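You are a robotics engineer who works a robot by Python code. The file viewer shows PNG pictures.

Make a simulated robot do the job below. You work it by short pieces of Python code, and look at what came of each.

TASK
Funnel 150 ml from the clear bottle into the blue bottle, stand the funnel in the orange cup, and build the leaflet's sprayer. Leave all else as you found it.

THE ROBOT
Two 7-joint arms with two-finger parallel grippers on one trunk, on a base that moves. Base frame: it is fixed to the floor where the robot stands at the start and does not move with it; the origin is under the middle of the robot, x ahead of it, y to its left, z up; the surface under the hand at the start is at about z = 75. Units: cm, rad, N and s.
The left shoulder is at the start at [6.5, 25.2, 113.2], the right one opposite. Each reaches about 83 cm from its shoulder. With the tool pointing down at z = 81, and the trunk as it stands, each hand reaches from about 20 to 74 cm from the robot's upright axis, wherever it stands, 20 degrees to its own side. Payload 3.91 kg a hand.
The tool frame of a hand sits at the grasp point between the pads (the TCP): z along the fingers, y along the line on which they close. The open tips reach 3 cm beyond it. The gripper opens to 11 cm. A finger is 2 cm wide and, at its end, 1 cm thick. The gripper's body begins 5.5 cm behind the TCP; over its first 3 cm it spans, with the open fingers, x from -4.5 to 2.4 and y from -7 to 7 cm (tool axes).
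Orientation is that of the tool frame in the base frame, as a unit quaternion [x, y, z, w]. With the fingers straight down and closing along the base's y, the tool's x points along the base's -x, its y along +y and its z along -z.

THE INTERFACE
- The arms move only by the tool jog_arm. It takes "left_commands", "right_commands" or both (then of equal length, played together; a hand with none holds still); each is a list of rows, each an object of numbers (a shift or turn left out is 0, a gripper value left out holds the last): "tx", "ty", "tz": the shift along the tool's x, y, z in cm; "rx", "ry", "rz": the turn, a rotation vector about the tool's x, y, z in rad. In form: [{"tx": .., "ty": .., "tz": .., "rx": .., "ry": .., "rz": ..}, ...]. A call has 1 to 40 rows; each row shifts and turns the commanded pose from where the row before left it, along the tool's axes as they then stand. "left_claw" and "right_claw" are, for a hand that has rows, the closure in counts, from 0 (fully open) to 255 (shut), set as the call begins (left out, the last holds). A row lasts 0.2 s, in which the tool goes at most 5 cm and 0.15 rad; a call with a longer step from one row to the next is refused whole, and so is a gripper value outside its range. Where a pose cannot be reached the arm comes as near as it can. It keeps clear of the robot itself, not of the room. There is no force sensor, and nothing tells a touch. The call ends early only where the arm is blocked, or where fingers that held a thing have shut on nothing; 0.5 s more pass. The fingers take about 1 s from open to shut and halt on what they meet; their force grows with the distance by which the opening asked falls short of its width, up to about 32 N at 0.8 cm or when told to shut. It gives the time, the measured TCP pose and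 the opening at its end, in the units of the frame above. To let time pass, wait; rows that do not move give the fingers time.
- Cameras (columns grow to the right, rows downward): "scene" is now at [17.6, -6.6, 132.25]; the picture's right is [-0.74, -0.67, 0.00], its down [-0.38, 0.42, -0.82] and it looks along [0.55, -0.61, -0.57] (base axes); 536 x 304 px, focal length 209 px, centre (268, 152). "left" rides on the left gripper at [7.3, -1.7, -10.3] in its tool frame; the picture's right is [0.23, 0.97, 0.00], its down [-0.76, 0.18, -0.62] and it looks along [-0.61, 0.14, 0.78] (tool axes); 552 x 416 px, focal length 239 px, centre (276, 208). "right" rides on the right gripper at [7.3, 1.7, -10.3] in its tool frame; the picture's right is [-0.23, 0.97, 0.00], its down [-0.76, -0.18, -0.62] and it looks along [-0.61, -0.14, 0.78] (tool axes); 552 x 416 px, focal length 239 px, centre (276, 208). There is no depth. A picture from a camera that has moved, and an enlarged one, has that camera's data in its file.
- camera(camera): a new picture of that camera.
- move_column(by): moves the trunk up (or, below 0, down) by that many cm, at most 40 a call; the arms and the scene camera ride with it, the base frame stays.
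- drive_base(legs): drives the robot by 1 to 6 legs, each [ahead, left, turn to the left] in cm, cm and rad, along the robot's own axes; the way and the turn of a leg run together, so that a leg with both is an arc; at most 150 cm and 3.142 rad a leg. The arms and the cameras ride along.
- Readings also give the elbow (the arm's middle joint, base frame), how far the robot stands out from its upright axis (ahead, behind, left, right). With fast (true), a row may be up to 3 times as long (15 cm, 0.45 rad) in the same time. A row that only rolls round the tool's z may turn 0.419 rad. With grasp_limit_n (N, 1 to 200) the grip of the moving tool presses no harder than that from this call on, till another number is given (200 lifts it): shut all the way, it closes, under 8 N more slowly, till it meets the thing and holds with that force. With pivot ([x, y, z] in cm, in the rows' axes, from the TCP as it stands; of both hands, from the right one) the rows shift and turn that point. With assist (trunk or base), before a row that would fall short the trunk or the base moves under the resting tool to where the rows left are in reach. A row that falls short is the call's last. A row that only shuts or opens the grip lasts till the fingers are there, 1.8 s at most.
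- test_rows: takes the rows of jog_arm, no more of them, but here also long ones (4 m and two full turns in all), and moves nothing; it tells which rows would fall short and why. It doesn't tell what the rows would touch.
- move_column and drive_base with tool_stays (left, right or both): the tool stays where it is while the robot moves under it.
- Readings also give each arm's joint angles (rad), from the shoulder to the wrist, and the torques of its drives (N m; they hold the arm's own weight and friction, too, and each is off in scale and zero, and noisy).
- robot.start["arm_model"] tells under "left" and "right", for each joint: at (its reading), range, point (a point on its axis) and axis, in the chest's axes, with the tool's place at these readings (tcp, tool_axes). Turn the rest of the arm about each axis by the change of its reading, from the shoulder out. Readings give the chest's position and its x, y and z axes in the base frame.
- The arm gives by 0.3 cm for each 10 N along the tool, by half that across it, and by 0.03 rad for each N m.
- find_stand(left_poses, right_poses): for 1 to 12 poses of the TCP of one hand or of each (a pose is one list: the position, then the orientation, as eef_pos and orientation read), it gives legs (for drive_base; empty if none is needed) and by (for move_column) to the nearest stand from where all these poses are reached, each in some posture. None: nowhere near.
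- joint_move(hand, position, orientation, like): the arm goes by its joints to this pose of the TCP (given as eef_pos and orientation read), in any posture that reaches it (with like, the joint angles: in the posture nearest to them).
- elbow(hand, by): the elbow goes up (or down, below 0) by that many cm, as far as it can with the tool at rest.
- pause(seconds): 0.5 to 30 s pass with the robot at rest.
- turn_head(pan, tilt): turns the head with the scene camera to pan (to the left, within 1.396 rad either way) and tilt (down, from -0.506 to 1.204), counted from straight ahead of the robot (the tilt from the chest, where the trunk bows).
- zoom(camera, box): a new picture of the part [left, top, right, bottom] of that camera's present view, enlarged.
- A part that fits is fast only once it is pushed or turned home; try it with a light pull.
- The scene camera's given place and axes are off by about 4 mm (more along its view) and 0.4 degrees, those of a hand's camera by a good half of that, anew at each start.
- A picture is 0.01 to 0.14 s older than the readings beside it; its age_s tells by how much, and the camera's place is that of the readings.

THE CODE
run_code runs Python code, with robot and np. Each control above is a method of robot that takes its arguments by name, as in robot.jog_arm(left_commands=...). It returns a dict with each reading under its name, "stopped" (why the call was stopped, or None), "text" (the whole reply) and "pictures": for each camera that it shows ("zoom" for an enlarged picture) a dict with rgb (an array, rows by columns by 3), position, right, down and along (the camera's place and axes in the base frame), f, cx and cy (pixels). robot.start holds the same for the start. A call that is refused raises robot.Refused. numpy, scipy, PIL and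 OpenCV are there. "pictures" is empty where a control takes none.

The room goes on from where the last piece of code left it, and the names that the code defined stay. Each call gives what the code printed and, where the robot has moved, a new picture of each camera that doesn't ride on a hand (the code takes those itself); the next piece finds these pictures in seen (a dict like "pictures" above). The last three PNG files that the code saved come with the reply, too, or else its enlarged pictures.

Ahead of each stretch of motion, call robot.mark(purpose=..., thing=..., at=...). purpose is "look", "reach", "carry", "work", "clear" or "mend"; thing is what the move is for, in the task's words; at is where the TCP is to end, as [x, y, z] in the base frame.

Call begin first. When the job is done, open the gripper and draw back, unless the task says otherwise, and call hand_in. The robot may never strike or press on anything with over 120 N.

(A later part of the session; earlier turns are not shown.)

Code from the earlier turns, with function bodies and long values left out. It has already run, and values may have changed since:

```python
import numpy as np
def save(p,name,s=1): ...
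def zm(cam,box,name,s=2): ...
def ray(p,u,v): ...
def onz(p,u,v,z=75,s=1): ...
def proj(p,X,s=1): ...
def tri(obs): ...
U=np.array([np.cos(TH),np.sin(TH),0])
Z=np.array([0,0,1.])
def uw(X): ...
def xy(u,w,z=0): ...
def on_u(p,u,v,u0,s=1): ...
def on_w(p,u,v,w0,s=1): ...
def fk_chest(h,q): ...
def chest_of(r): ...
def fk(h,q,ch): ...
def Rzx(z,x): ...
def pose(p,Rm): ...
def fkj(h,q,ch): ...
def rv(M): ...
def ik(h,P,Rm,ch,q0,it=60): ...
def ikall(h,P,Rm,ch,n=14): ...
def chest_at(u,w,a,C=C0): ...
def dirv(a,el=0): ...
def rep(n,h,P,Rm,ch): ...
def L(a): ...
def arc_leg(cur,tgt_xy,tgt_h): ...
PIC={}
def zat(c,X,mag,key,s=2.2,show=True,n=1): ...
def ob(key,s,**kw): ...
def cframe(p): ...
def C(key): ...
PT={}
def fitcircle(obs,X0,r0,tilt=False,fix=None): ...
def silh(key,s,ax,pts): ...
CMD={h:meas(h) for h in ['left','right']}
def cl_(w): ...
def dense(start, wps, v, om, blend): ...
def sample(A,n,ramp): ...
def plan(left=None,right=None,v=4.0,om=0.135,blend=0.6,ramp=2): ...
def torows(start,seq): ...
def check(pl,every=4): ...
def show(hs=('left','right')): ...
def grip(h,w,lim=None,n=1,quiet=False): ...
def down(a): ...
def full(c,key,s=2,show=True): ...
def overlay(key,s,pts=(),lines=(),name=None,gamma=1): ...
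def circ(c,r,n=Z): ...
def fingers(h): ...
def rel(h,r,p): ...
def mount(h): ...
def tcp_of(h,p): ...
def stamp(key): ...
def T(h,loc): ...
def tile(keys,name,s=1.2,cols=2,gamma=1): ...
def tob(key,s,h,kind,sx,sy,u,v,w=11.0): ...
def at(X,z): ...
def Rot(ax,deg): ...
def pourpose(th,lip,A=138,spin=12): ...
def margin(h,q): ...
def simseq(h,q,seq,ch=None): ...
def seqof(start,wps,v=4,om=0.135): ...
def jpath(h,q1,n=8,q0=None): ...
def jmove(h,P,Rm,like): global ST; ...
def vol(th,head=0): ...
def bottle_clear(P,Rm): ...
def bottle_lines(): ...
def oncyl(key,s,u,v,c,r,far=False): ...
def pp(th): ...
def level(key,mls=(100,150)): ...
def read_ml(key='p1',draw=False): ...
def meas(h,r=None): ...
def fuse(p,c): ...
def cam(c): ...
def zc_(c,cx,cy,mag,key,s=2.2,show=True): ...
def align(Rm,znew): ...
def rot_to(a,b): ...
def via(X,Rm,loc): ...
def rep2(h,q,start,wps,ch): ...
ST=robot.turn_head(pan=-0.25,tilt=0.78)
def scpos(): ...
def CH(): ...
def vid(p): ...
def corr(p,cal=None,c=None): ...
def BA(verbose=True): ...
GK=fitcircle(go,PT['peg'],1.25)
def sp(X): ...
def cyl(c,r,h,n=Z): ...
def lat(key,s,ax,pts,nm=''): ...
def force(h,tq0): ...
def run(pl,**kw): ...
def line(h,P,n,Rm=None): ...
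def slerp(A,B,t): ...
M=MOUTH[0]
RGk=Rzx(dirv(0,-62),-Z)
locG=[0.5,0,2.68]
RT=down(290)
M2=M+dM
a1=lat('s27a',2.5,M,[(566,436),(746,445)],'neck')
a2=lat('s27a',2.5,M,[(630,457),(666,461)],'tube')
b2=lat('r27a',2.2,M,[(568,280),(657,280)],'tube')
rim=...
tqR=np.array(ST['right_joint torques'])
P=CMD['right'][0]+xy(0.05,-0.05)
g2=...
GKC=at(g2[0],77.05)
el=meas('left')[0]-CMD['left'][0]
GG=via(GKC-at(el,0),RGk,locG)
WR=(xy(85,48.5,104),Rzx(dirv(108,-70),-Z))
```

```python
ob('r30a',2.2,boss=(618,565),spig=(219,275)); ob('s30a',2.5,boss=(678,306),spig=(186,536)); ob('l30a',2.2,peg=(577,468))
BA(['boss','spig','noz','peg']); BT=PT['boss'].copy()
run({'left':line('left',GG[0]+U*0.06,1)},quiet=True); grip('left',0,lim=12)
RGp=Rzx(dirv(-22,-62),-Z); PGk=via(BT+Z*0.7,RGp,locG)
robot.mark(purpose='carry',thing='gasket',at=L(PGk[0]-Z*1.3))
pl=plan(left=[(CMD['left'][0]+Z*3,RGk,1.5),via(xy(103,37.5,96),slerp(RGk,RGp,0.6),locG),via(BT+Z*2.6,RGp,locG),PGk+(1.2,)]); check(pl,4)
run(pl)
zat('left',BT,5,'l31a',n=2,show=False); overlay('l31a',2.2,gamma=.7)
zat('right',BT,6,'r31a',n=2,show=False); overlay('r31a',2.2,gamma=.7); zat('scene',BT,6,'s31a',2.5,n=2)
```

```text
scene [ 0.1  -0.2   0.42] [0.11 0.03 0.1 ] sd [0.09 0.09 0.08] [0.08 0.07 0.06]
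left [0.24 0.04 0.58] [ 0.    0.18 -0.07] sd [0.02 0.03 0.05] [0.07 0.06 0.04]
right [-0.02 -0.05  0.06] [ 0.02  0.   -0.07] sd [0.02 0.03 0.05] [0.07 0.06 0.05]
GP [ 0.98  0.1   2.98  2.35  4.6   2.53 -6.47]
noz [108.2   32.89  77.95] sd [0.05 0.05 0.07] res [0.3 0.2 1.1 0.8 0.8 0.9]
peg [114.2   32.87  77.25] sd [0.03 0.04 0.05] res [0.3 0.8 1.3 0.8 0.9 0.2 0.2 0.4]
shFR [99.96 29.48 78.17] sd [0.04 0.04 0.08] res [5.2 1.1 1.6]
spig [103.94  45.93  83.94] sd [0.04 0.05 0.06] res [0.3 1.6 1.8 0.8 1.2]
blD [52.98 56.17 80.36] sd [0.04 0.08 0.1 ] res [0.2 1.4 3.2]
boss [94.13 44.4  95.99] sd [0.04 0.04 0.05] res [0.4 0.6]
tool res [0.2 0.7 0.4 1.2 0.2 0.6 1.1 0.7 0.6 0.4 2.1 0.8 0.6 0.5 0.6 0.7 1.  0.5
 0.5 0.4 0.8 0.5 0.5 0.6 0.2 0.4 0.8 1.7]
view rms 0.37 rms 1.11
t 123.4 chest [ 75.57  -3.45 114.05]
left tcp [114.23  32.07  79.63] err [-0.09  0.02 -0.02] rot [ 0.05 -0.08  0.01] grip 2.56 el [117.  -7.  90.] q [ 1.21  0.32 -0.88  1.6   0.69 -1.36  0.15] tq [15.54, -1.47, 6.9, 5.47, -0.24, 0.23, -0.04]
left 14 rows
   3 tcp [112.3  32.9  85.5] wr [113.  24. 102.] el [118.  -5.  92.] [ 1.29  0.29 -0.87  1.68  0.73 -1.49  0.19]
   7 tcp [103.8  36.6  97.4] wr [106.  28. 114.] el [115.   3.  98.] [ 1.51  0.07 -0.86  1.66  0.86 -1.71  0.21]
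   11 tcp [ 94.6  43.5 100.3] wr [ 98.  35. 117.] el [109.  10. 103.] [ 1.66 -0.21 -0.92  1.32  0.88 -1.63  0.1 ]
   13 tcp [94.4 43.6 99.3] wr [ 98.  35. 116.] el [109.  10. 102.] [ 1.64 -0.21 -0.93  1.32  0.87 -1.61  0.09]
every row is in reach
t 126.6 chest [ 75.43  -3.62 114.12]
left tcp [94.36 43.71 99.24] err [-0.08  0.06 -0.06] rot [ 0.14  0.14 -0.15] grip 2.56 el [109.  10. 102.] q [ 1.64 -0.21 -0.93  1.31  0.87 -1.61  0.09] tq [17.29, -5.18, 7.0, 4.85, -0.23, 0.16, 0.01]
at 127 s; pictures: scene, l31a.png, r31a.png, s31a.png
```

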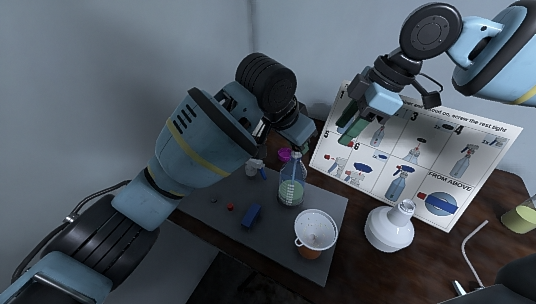

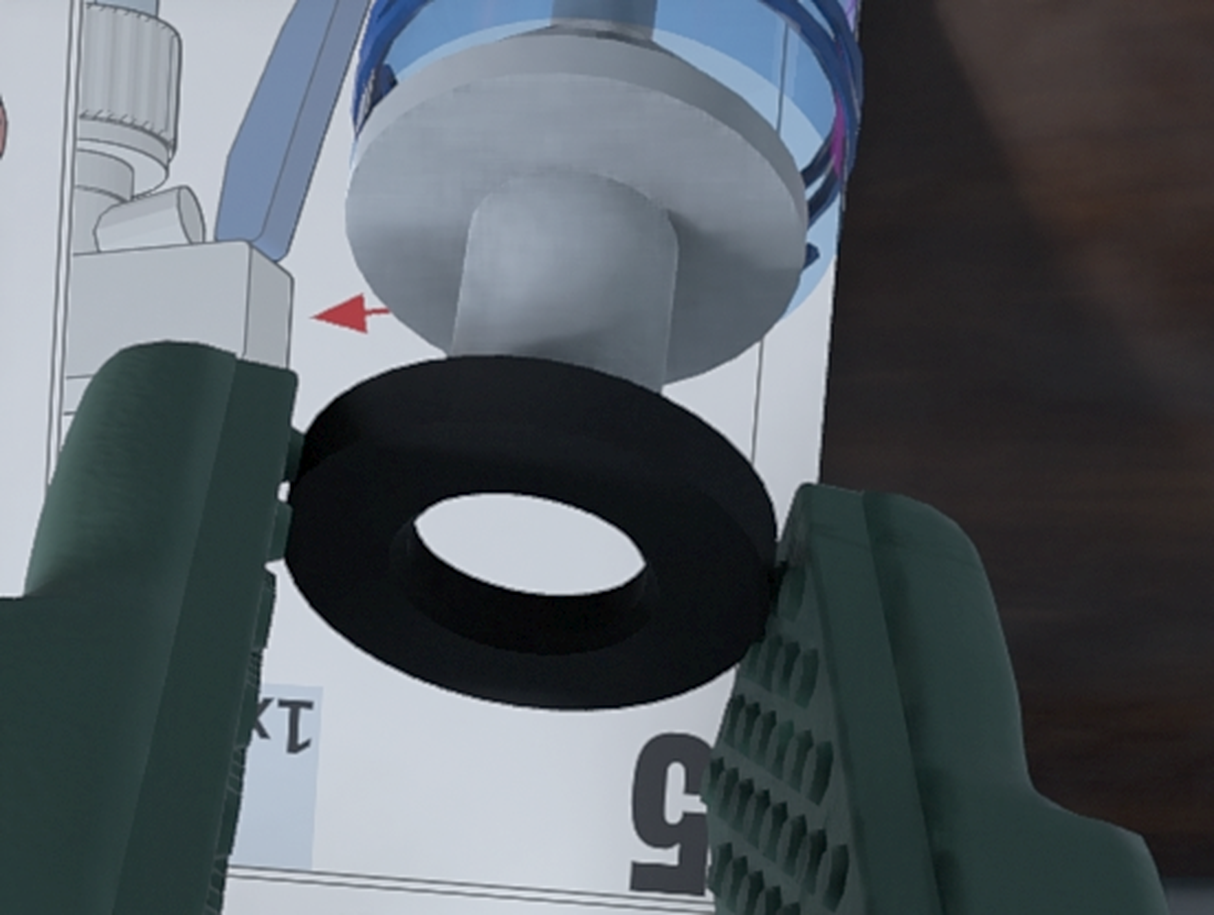

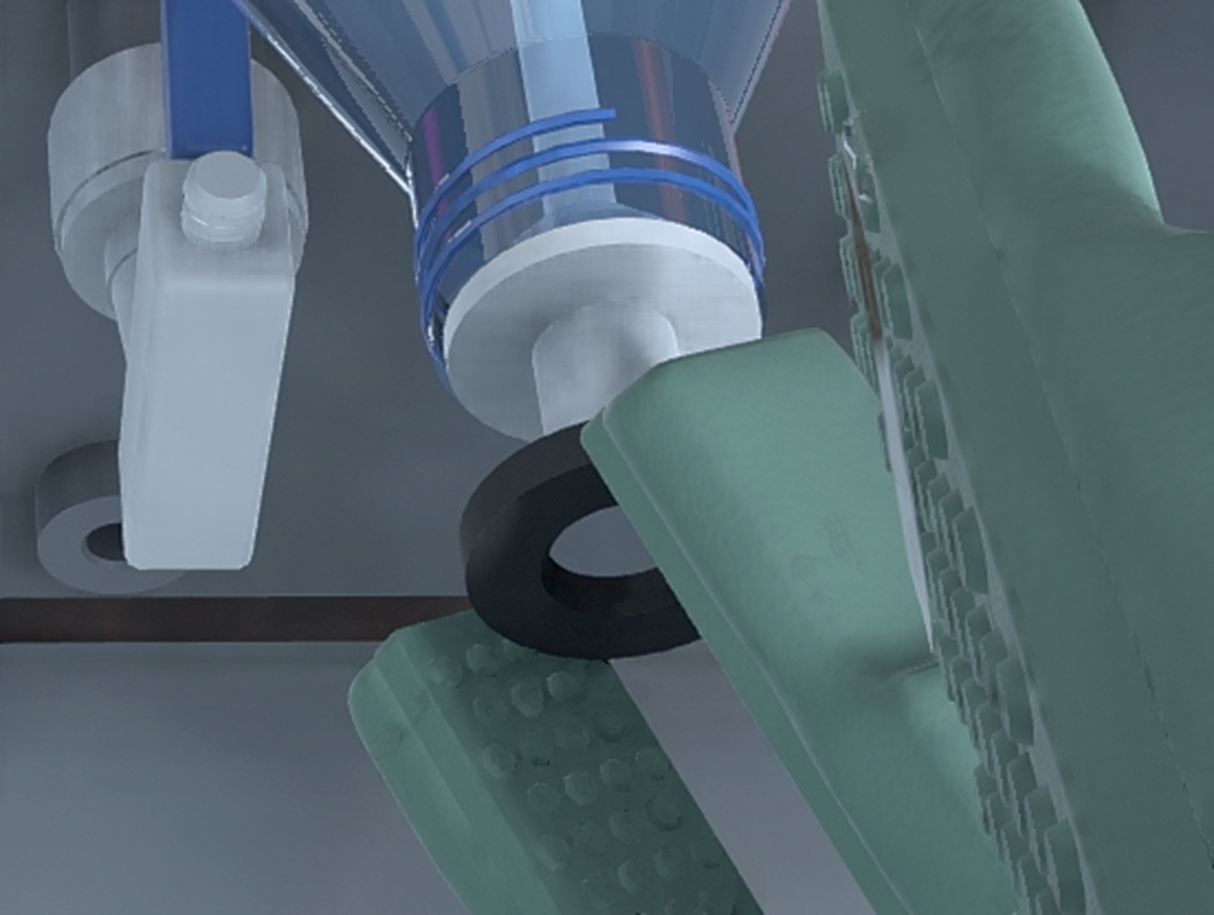

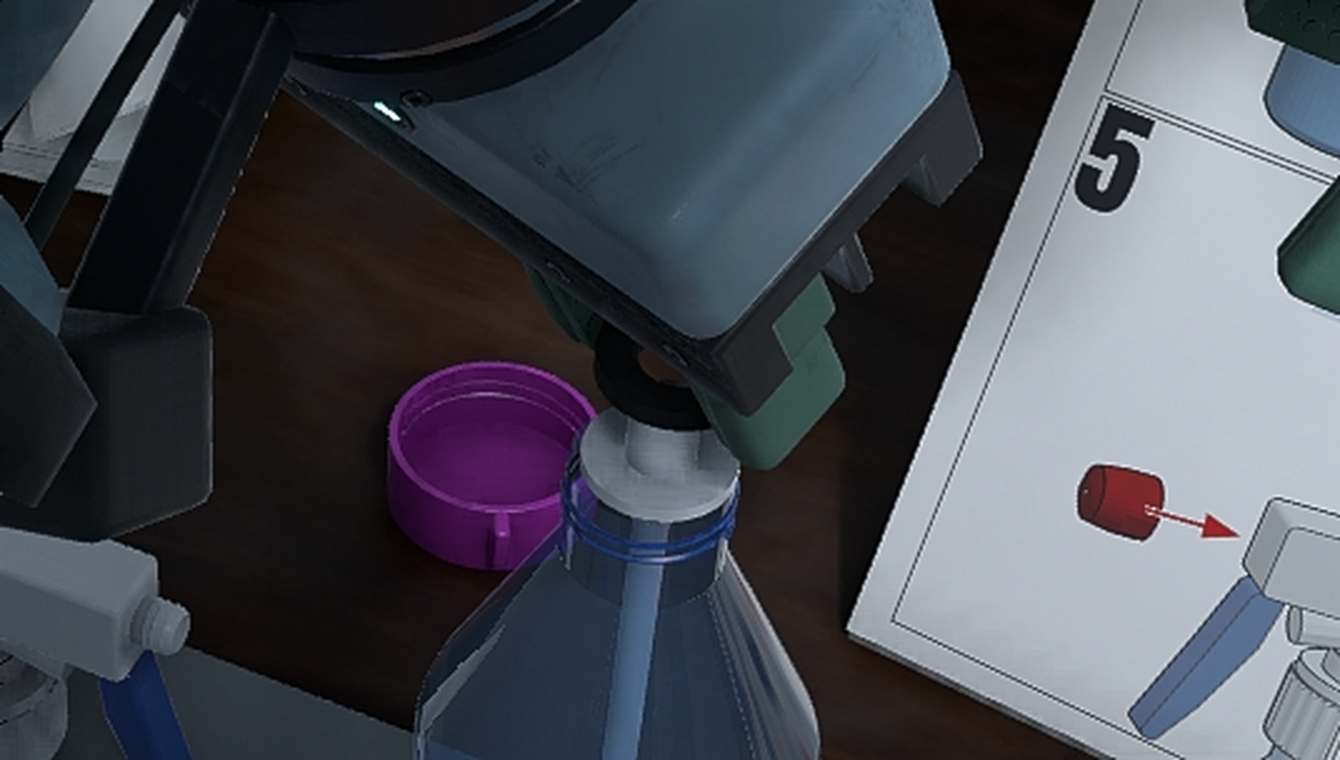

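```python
ob('l31a',2.2,arr5=(311,318))
a0=lat('l31a',2.2,BT,[(356,45),(863,75)],'neck'); a1=lat('l31a',2.2,BT,[(453,335),(668,358)],'boss'); a2=lat('l31a',2.2,BT,[(287,505),(775,560)],'gasket'); lat('l31a',2.2,BT,[(346,190),(808,235)],'flange')
b0=lat('r31a',2.2,BT,[(417,300),(766,270)],'neck'); b1=lat('r31a',2.2,BT,[(445,345),(761,310)],'flange'); lat('r31a',2.2,BT,[(532,360),(677,340)],'boss'); b2=lat('r31a',2.2,BT,[(463,560),(463,560)],'gasket edge')
gk=fitcircle([('r31a',2.2,[(467,578),(480,615),(530,649),(606,660),(660,654),(700,638),(490,520),(545,480),(590,466)]),('l31a',2.2,[(285,545),(310,602),(400,673),(500,704),(575,711),(660,700),(735,662)])],BT+Z,1.3,True)
fl=fitcircle([('r31a',2.2,[(447,360),(470,405),(535,439),(480,285),(540,254),(620,242),(700,256),(750,295)]),('l31a',2.2,[(346,205),(375,283),(440,346),(680,382),(755,345),(806,250),(745,152),(650,93),(535,73),(430,97)])],BT-Z,1.3)
```

```text
l31a neck dir [0.97 0.26] z [93.71 93.41] mid 0.038 r 1.451
l31a boss dir [0.97 0.26] z [95.51 95.46] mid -0.035 r 0.588
l31a gasket dir [0.97 0.26] z [96.83 96.74] mid -0.056 r 1.282
l31a flange dir [0.97 0.26] z [94.73 94.58] mid -0.036 r 1.289
r31a neck dir [-0.29 -0.96] z [94.08 94.44] mid 0.002 r 1.422
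r31a flange dir [-0.29 -0.96] z [94.58 94.82] mid 0.040 r 1.281
r31a boss dir [-0.29 -0.96] z [94.85 94.91] mid 0.030 r 0.588
r31a gasket edge dir [-0.29 -0.96] z [96.74 96.74] mid -1.326 r 0.000
circle [94.09 44.45 97.  ] r 1.272 n [-0.03  0.03  1.  ] rms 0.026
circle [94.13 44.38 94.79] r 1.263 n [0. 0. 1.] rms 0.032
at 127 s; pictures: none, as the robot has not moved
```

```python
tqL=np.array(ST['left_joint torques']); P=CMD['left'][0]+xy(0.02,-0.07)
seq=[(P-Z*z+xy(0.07,0.04)*s,RGp) for z,s in [(0.1,0),(0.3,0),(0.55,0),(0.8,0),(1.05,0.3),(1.3,0.7),(1.5,1),(1.6,1)]]
run({'left':seq}); print(force('left',tqL))
zat('left',BT-Z,5,'l32a',n=2,show=False); overlay('l32a',2.2,gamma=.7)
zat('right',BT-Z,6,'r32a',n=2,show=False); overlay('r32a',2.2,gamma=.7)
```

```text
t 128.3 chest [ 75.43  -3.62 114.11]
left tcp [94.38 43.57 97.7 ] err [-0.15 -0.04  0.  ] rot [ 0.06  0.09 -0.07] grip 2.56 el [109.   9. 101.] q [ 1.61 -0.2  -0.95  1.32  0.85 -1.59  0.08] tq [16.7, -4.69, 6.71, 4.48, -0.2, 0.22, 0.03]
[ 0.29 -0.9   1.38]
at 128 s; pictures: scene, l32a.png, r32a.png
```

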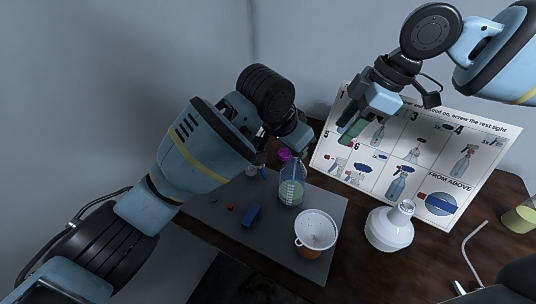

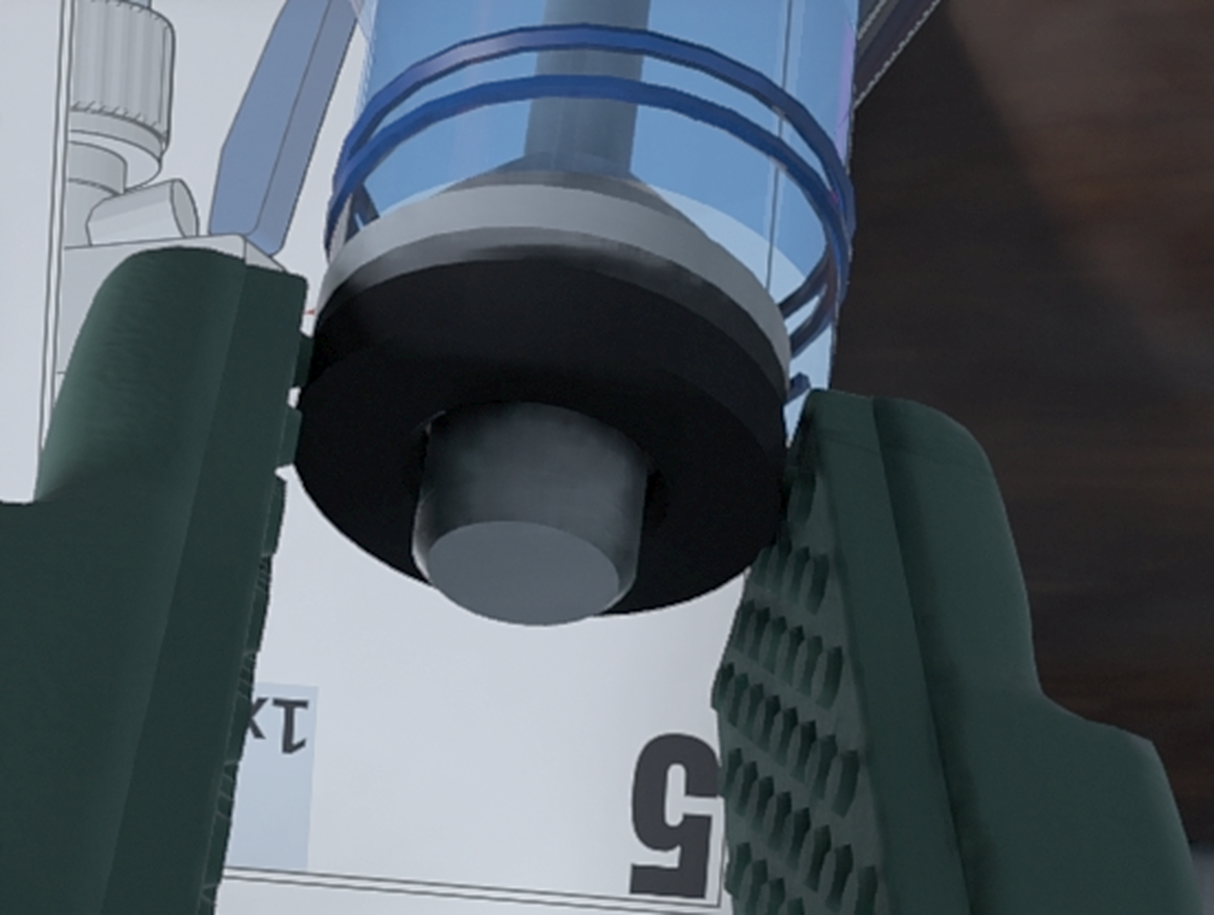

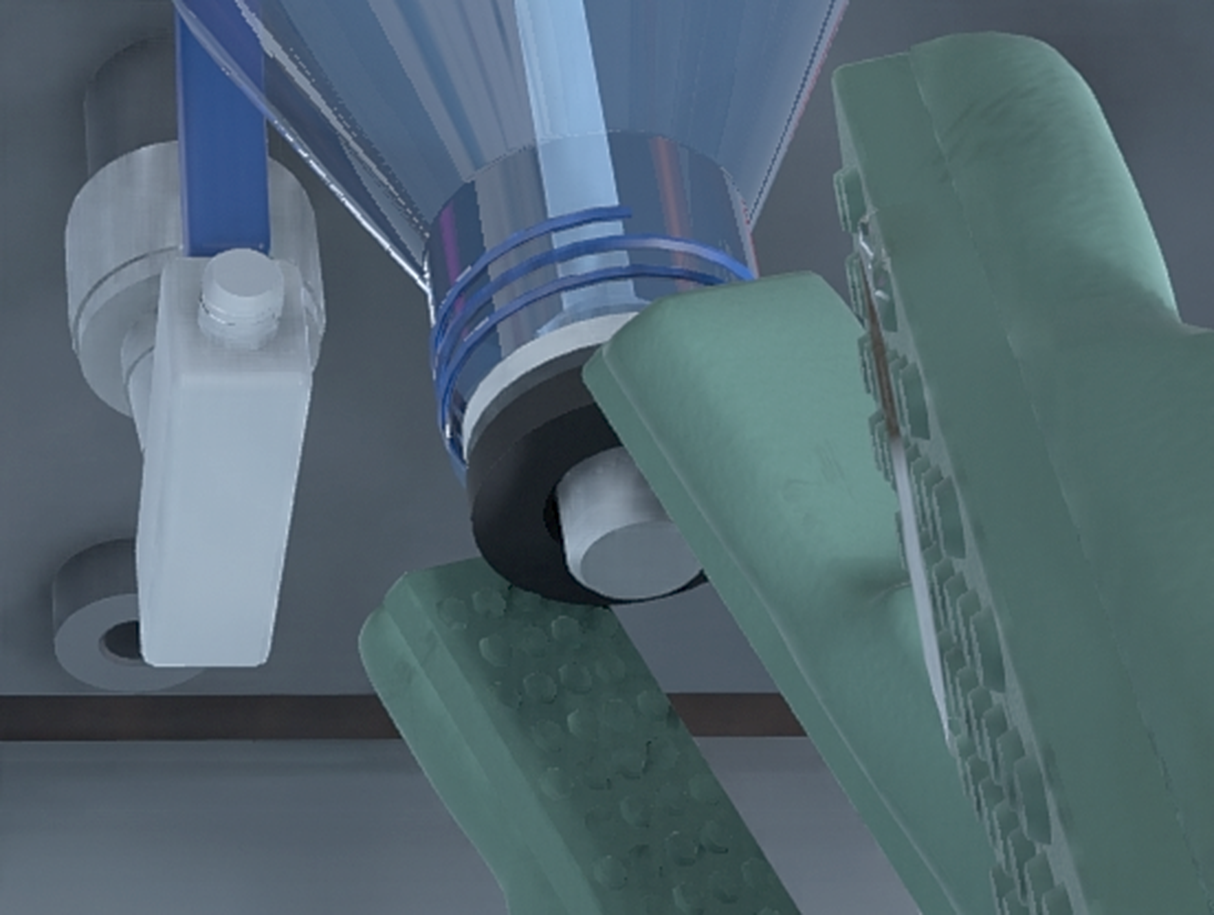

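```python
run({'left':line('left',CMD['left'][0]+xy(0.07,0.03,-0.2),2)},quiet=True); print(force('left',tqL))
robot.mark(purpose='clear',thing='gasket',at=L(CMD['left'][0]-dirv(-22)*8))
run({'left':[CMD['left']]*3},gl=10.0,lim=200,quiet=True)
zat('left',BT-Z,5,'l33a',n=2,show=False); overlay('l33a',2.2,gamma=.7)
def tr_(nm,*o):
    X,e=tri([(C(k),u,v,s) for k,s,u,v in o]); print(nm,uw(X),e); return X
tr_('trig far',('s1b',2.5,1087,594),('s16b',2.5,977,671),('r26a',2.2,440,696),('l6b',2.2,29,183))
hb=[tr_('back far',('s16b',2.5,745,404),('r30a',2.2,120,668),('l6b',2.2,388,489),('s1b',2.5,743,253)),tr_('back near',('s16b',2.5,711,440),('r30a',2.2,245,668),('l6b',2.2,428,400),('s1b',2.5,697,300)),tr_('front far',('s16b',2.5,936,477),('l6b',2.2,51,345),('s1b',2.5,990,332))]
HA0=xy(108.4,45.9,79)
a1=lat('s16b',2.5,HA0,[(739,570),(869,570)],'collar'); b1=lat('r30a',2.2,HA0,[(44,270),(298,255)],'collar'); c1=lat('l6b',2.2,HA0,[(207,255),(394,290)],'collar'); d1=lat('l16b',2.2,HA0,[(108,193),(385,290)],'collar')
HA=HA0+np.r_[np.linalg.lstsq([x[0][:2] for x in (a1,b1,d1)],[x[1] for x in (a1,b1,d1)],rcond=None)[0],0]; print('axis',uw(HA))
print('collar bottom',uw(oncyl('l16b',2.2,270,193,HA,1.85)),uw(oncyl('r30a',2.2,140,143,HA,1.85)),'rib top',uw(oncyl('l16b',2.2,215,303,HA,1.85)))
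P,Rm=PIC['R15']['tcp']['left']
for uv in [(772,86),(808,84),(750,172)]:
    o,d_=ray(C('R15'),uv[0]/2,uv[1]/2); ol=Rm.T@(o-P); dl=Rm.T@d_; print('hump',ol+dl*(-4.5-ol[0])/dl[0],ol+dl*(-2.4-ol[0])/dl[0])
```

```text
[-0.24 -0.19  3.73]
trig far [103.3   46.28  77.76] [0.01, 0.01, 0.06, 0.04]
back far [110.85  46.74  84.91] [0.05, 0.08, 0.04, 0.02]
back near [110.83  45.03  85.  ] [0.01, 0.01, 0.02, 0.03]
front far [104.72  46.72  84.87] [0.01, 0.01, 0.02]
s16b collar dir [ 0.83 -0.56] z [80.33 79.76] mid 0.274 r 1.865
r30a collar dir [-0.13 -0.99] z [79.63 79.71] mid -0.031 r 1.828
l6b collar dir [ 0.96 -0.29] z [77.77 79.74] mid 0.303 r 1.849
l16b collar dir [0.96 0.28] z [78.89 78.67] mid 0.254 r 1.843
axis [108.69  45.88  79.  ]
collar bottom [109.1   44.07  78.6 ] [106.93  46.43  78.7 ] rib top [109.01  44.06  80.58]
hump [-4.5  -1.67 -6.26] [-2.4   1.   -4.62]
hump [-4.5  -3.98 -7.75] [-2.4  -1.6  -6.29]
hump [-4.5   1.26 -9.17] [-2.4   4.27 -7.88]
at 130 s; pictures: scene, l33a.png
```

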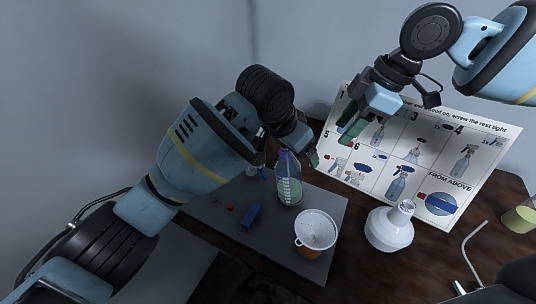

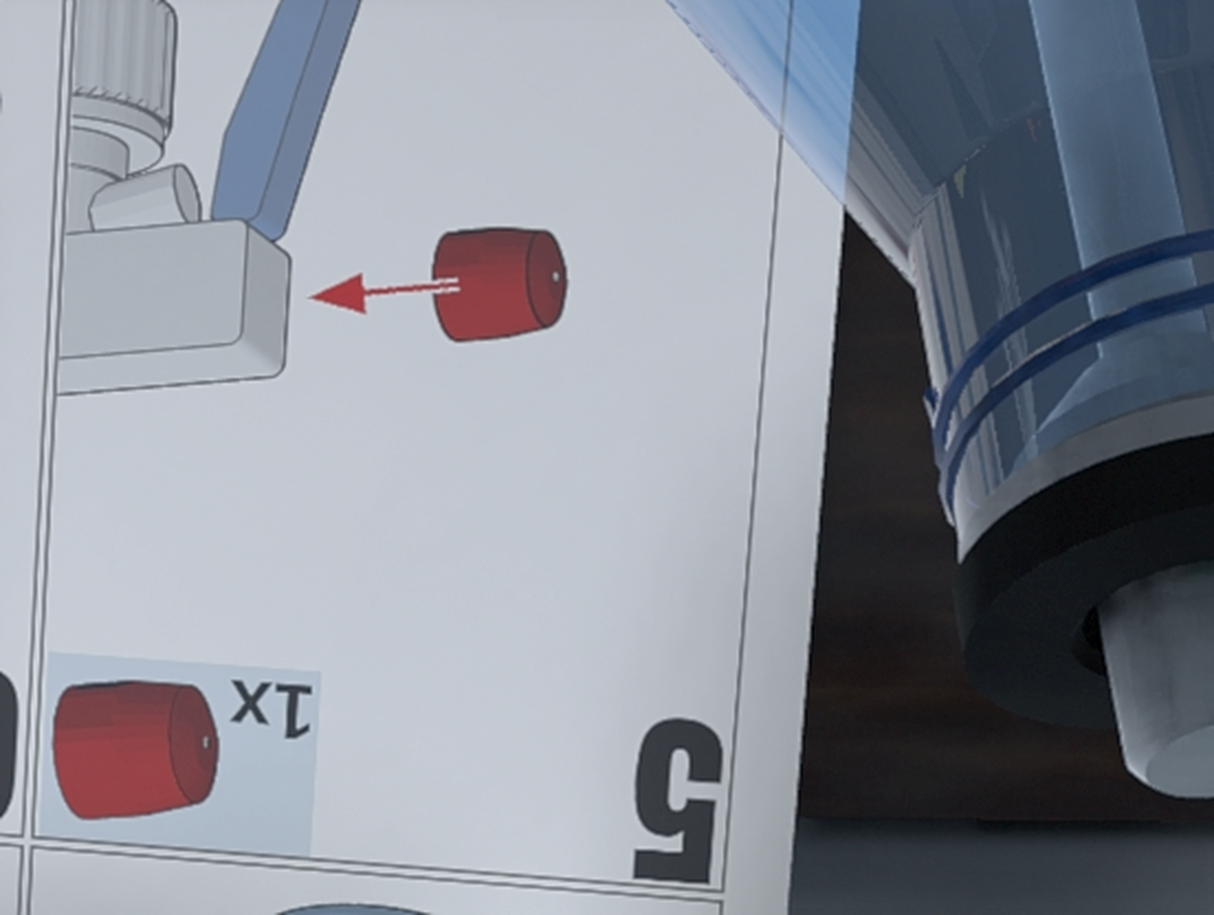

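```python
zat('scene',at(M,87)+U*2,4,'s34a',2.5); full('left','L34'); zat('right',at(M,93)+U*2.5,2.5,'r34a'); show()
```

```text
left tcp [94.42 43.54 97.57] err [-0.18 -0.11  0.08] rot [ 0.04  0.08 -0.23] grip 9.95 el [109.   9. 101.] q [ 1.61 -0.2  -0.95  1.32  0.85 -1.58  0.08] tq [15.86, -4.91, 5.79, 3.88, -0.1, -0.04, 0.06]
right tcp [ 85.01  48.54 103.92] err [ 0.01  0.04 -0.08] rot [0.12 0.07 0.28] grip 5.01 el [ 49.  46. 117.] q [ 2.22  1.08 -1.53  1.88  1.83 -1.4  -0.36] tq [14.32, -1.37, 8.69, -1.03, 0.28, 0.29, 0.1]
at 130 s; pictures: s34a.png, L34.png, r34a.png
```

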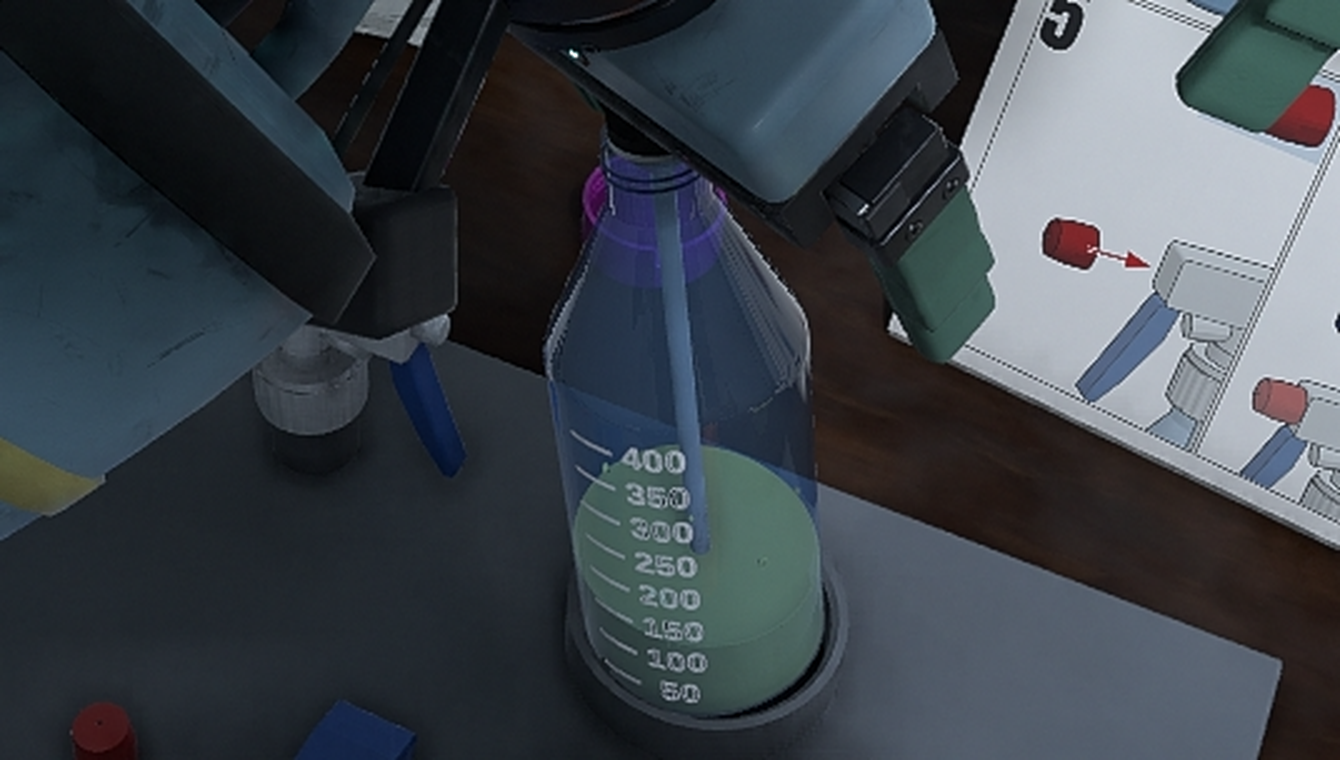

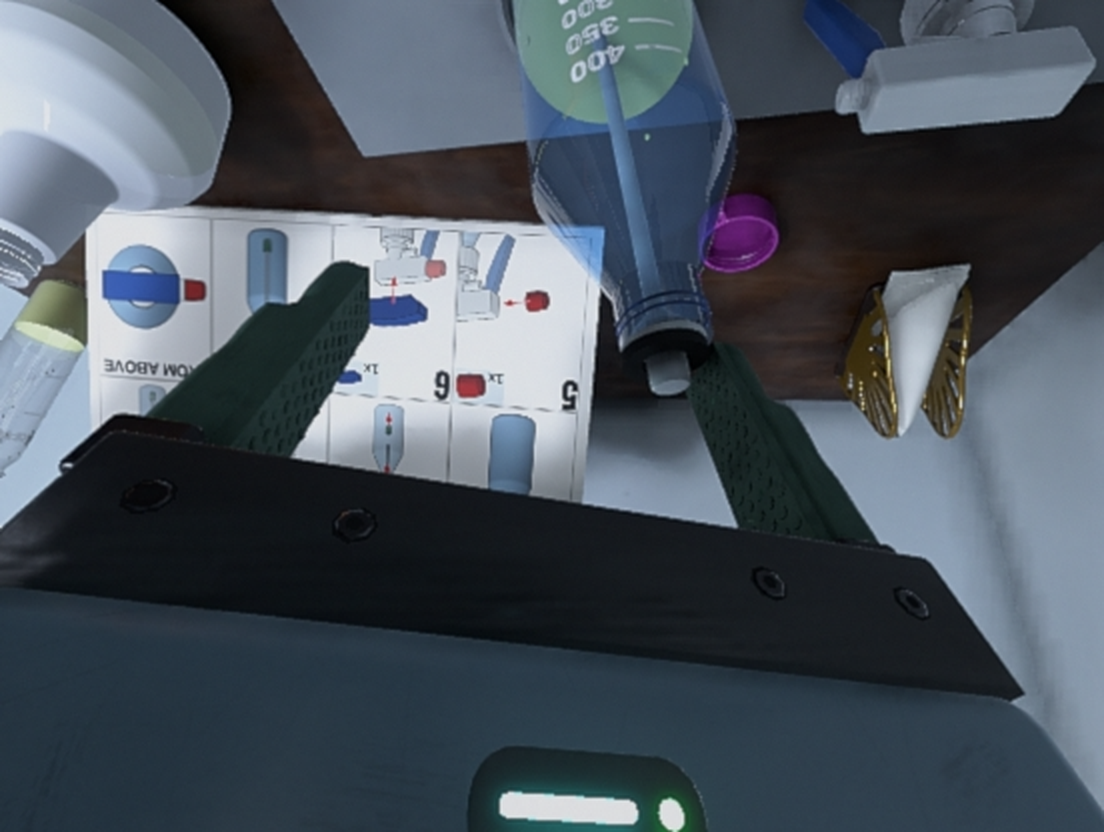

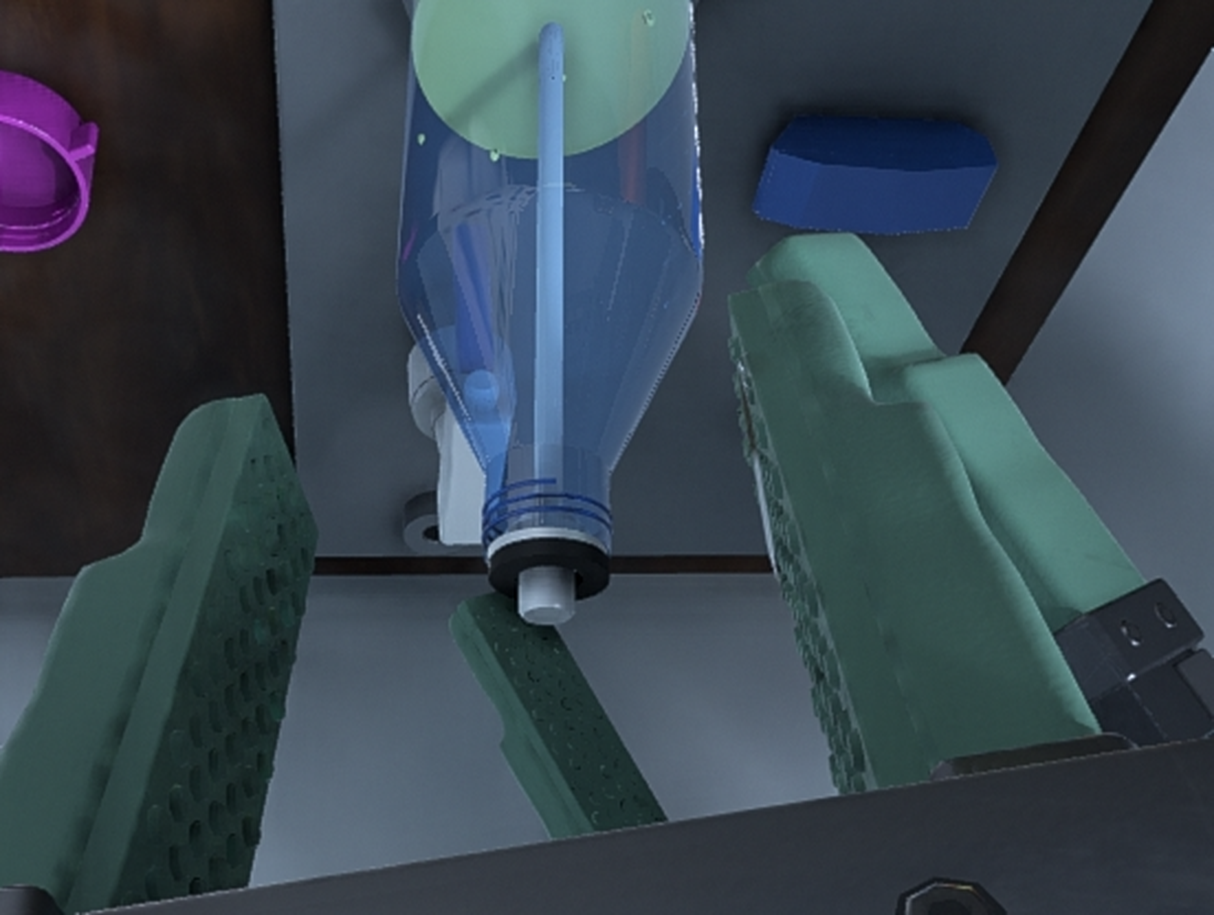

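```python
robot.mark(purpose='mend',thing='blue bottle',at=L(CMD['left'][0]+Z*1.0))
for i in range(4):
    grip('left',2.8,lim=5,quiet=True); print(ST['time_s'],ST['left_grip_width'],force('left',tqL))
    if ST['left_grip_width']<2.95: break
zat('left',BT-Z,4,'l35a',n=2,show=False); overlay('l35a',2.2,gamma=.7)
zat('scene',at(M,86),4.3,'s35a',2.5)
```

```text
135.3 2.74 [ 0.07 -0.41  1.  ]
at 135 s; pictures: scene, l35a.png, s35a.png
```

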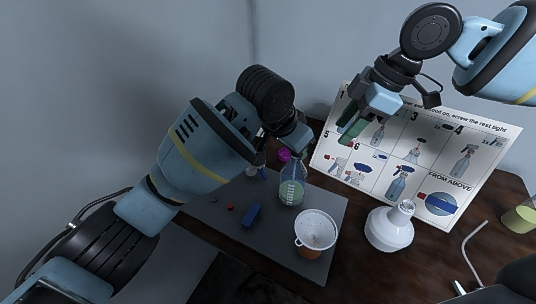

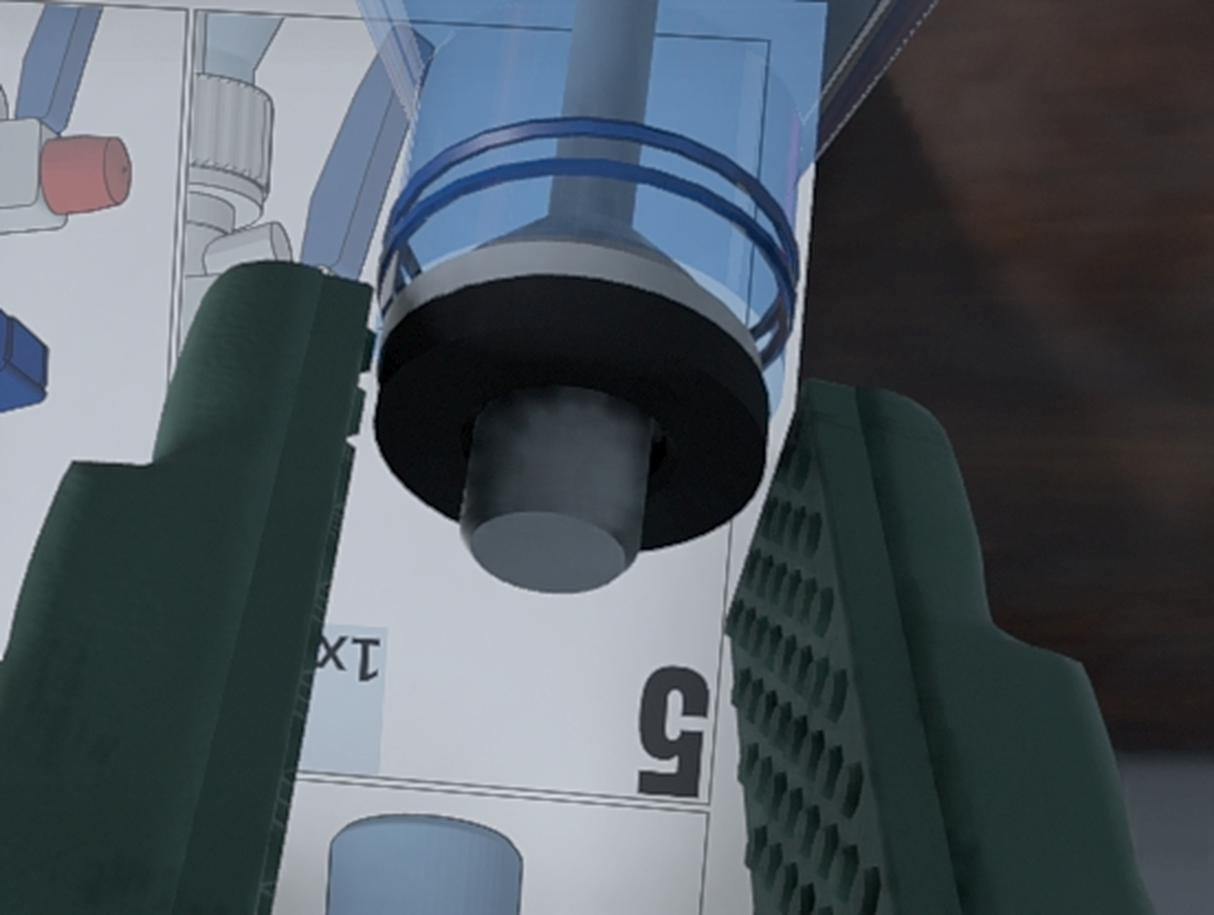

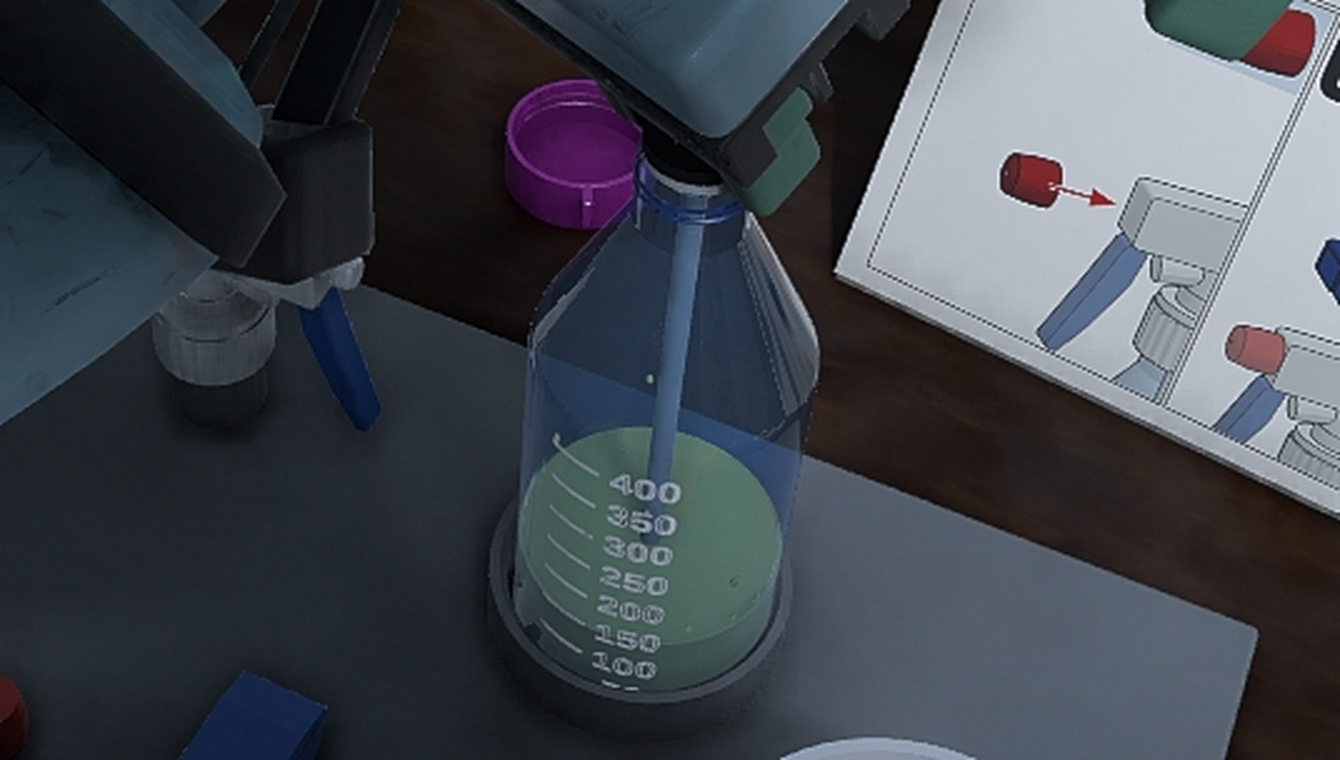

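```python
robot.mark(purpose='clear',thing='gasket',at=L(CMD['left'][0]+Z*2.2))
run(plan(left=[(CMD['left'][0]+Z*2.2-U*0.04,RGp)],v=0.9),quiet=True)
zat('left',BT-Z,5,'l36a',n=2,show=False); overlay('l36a',2.2,gamma=.7)
zat('right',BT-Z,6,'r36a',n=2,show=False); overlay('r36a',2.2,gamma=.7)
RHold=Rzx(dirv(-16,-22),-Z); HB=via(at(M,83.6),RHold,[0,0,2.0])
RHd=down(270); 
a=plan(left=[via(at(M,92),Rzx(dirv(-19,-36),-Z),[0,0,4.8]),via(at(M,85),RHold,[0,0,3.0]),HB+(1.5,)],v=3)['left']
b=plan(right=[(xy(98,47.5,103.5),Rzx(dirv(100,-82),-Z)),(at(HA,98),RHd),(at(HA,91.5),RHd,2.5)],v=3.5)['right']
k=5; n=max(len(a),len(b)+k); pl={'left':a+[a[-1]]*(n-len(a)),'right':[CMD['right']]*(n-len(b))+b}; check(pl,2)
```

```text
left 17 rows
   1 tcp [94.8 42.8 98.3] wr [ 99.  33. 114.] el [110.   8.  99.] [ 1.55 -0.13 -0.93  1.47  0.81 -1.52  0.12]
   3 tcp [95.2 41.1 95.5] wr [100.  27. 108.] el [111.   3.  93.] [ 1.34 -0.   -0.93  1.69  0.68 -1.27  0.15]
   5 tcp [95.1 41.1 90.7] wr [100.  25. 100.] el [110.  -2.  89.] [ 1.16  0.06 -0.96  1.72  0.54 -0.97  0.12]
   7 tcp [94.8 41.9 85.8] wr [100.  25.  93.] el [108.  -4.  86.] [ 1.05  0.06 -0.98  1.62  0.45 -0.7   0.08]
   9 tcp [94.6 42.5 84.3] wr [99. 26. 91.] el [108.  -4.  86.] [ 1.04  0.04 -0.99  1.56  0.45 -0.65  0.06]
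   11 tcp [94.6 42.5 84.3] wr [99. 26. 91.] el [108.  -4.  86.] [ 1.04  0.04 -0.99  1.56  0.45 -0.65  0.06]
   13 tcp [94.6 42.5 84.3] wr [99. 26. 91.] el [108.  -4.  86.] [ 1.04  0.04 -0.99  1.56  0.45 -0.65  0.06]
   15 tcp [94.6 42.5 84.3] wr [99. 26. 91.] el [108.  -4.  86.] [ 1.04  0.04 -0.99  1.56  0.45 -0.65  0.06]
   16 tcp [94.6 42.5 84.3] wr [99. 26. 91.] el [108.  -4.  86.] [ 1.04  0.04 -0.99  1.56  0.45 -0.65  0.06]
right 17 rows
   1 tcp [ 85.   48.5 104. ] wr [ 79.  51. 122.] el [ 49.  46. 117.] [ 2.22  1.08 -1.53  1.88  1.83 -1.4  -0.35]
   3 tcp [ 85.   48.5 104. ] wr [ 79.  51. 122.] el [ 49.  46. 117.] [ 2.22  1.08 -1.53  1.88  1.83 -1.4  -0.35]
   5 tcp [ 85.9  48.4 104. ] wr [ 80.  50. 122.] el [ 50.  47. 117.] [ 2.22  1.05 -1.53  1.86  1.82 -1.41 -0.33]
   7 tcp [ 91.8  48.  103.7] wr [ 87.  49. 122.] el [ 57.  47. 118.] [ 2.24  0.83 -1.57  1.71  1.77 -1.46 -0.2 ]
   9 tcp [ 98.5  47.4 103. ] wr [ 96.  48. 122.] el [ 65.  46. 119.] [ 2.25  0.57 -1.62  1.47  1.75 -1.51 -0.11]
   11 tcp [104.6  46.5 100.1] wr [104.  47. 119.] el [ 73.  44. 118.] [ 2.2   0.33 -1.66  1.19  1.73 -1.54 -0.06]
   13 tcp [108.6  45.9  96.4] wr [109.  46. 115.] el [ 78.  41. 116.] [ 2.14  0.15 -1.7   0.94  1.72 -1.53 -0.08]
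   15 tcp [108.7  45.9  92.1] wr [109.  46. 111.] el [ 78.  41. 114.] [ 2.08  0.14 -1.72  0.93  1.69 -1.47 -0.07]
   16 tcp [108.7  45.9  91.5] wr [109.  46. 110.] el [ 78.  41. 113.] [ 2.07  0.14 -1.73  0.92  1.68 -1.46 -0.08]
every row is in reach
at 137 s; pictures: scene, l36a.png, r36a.png
```

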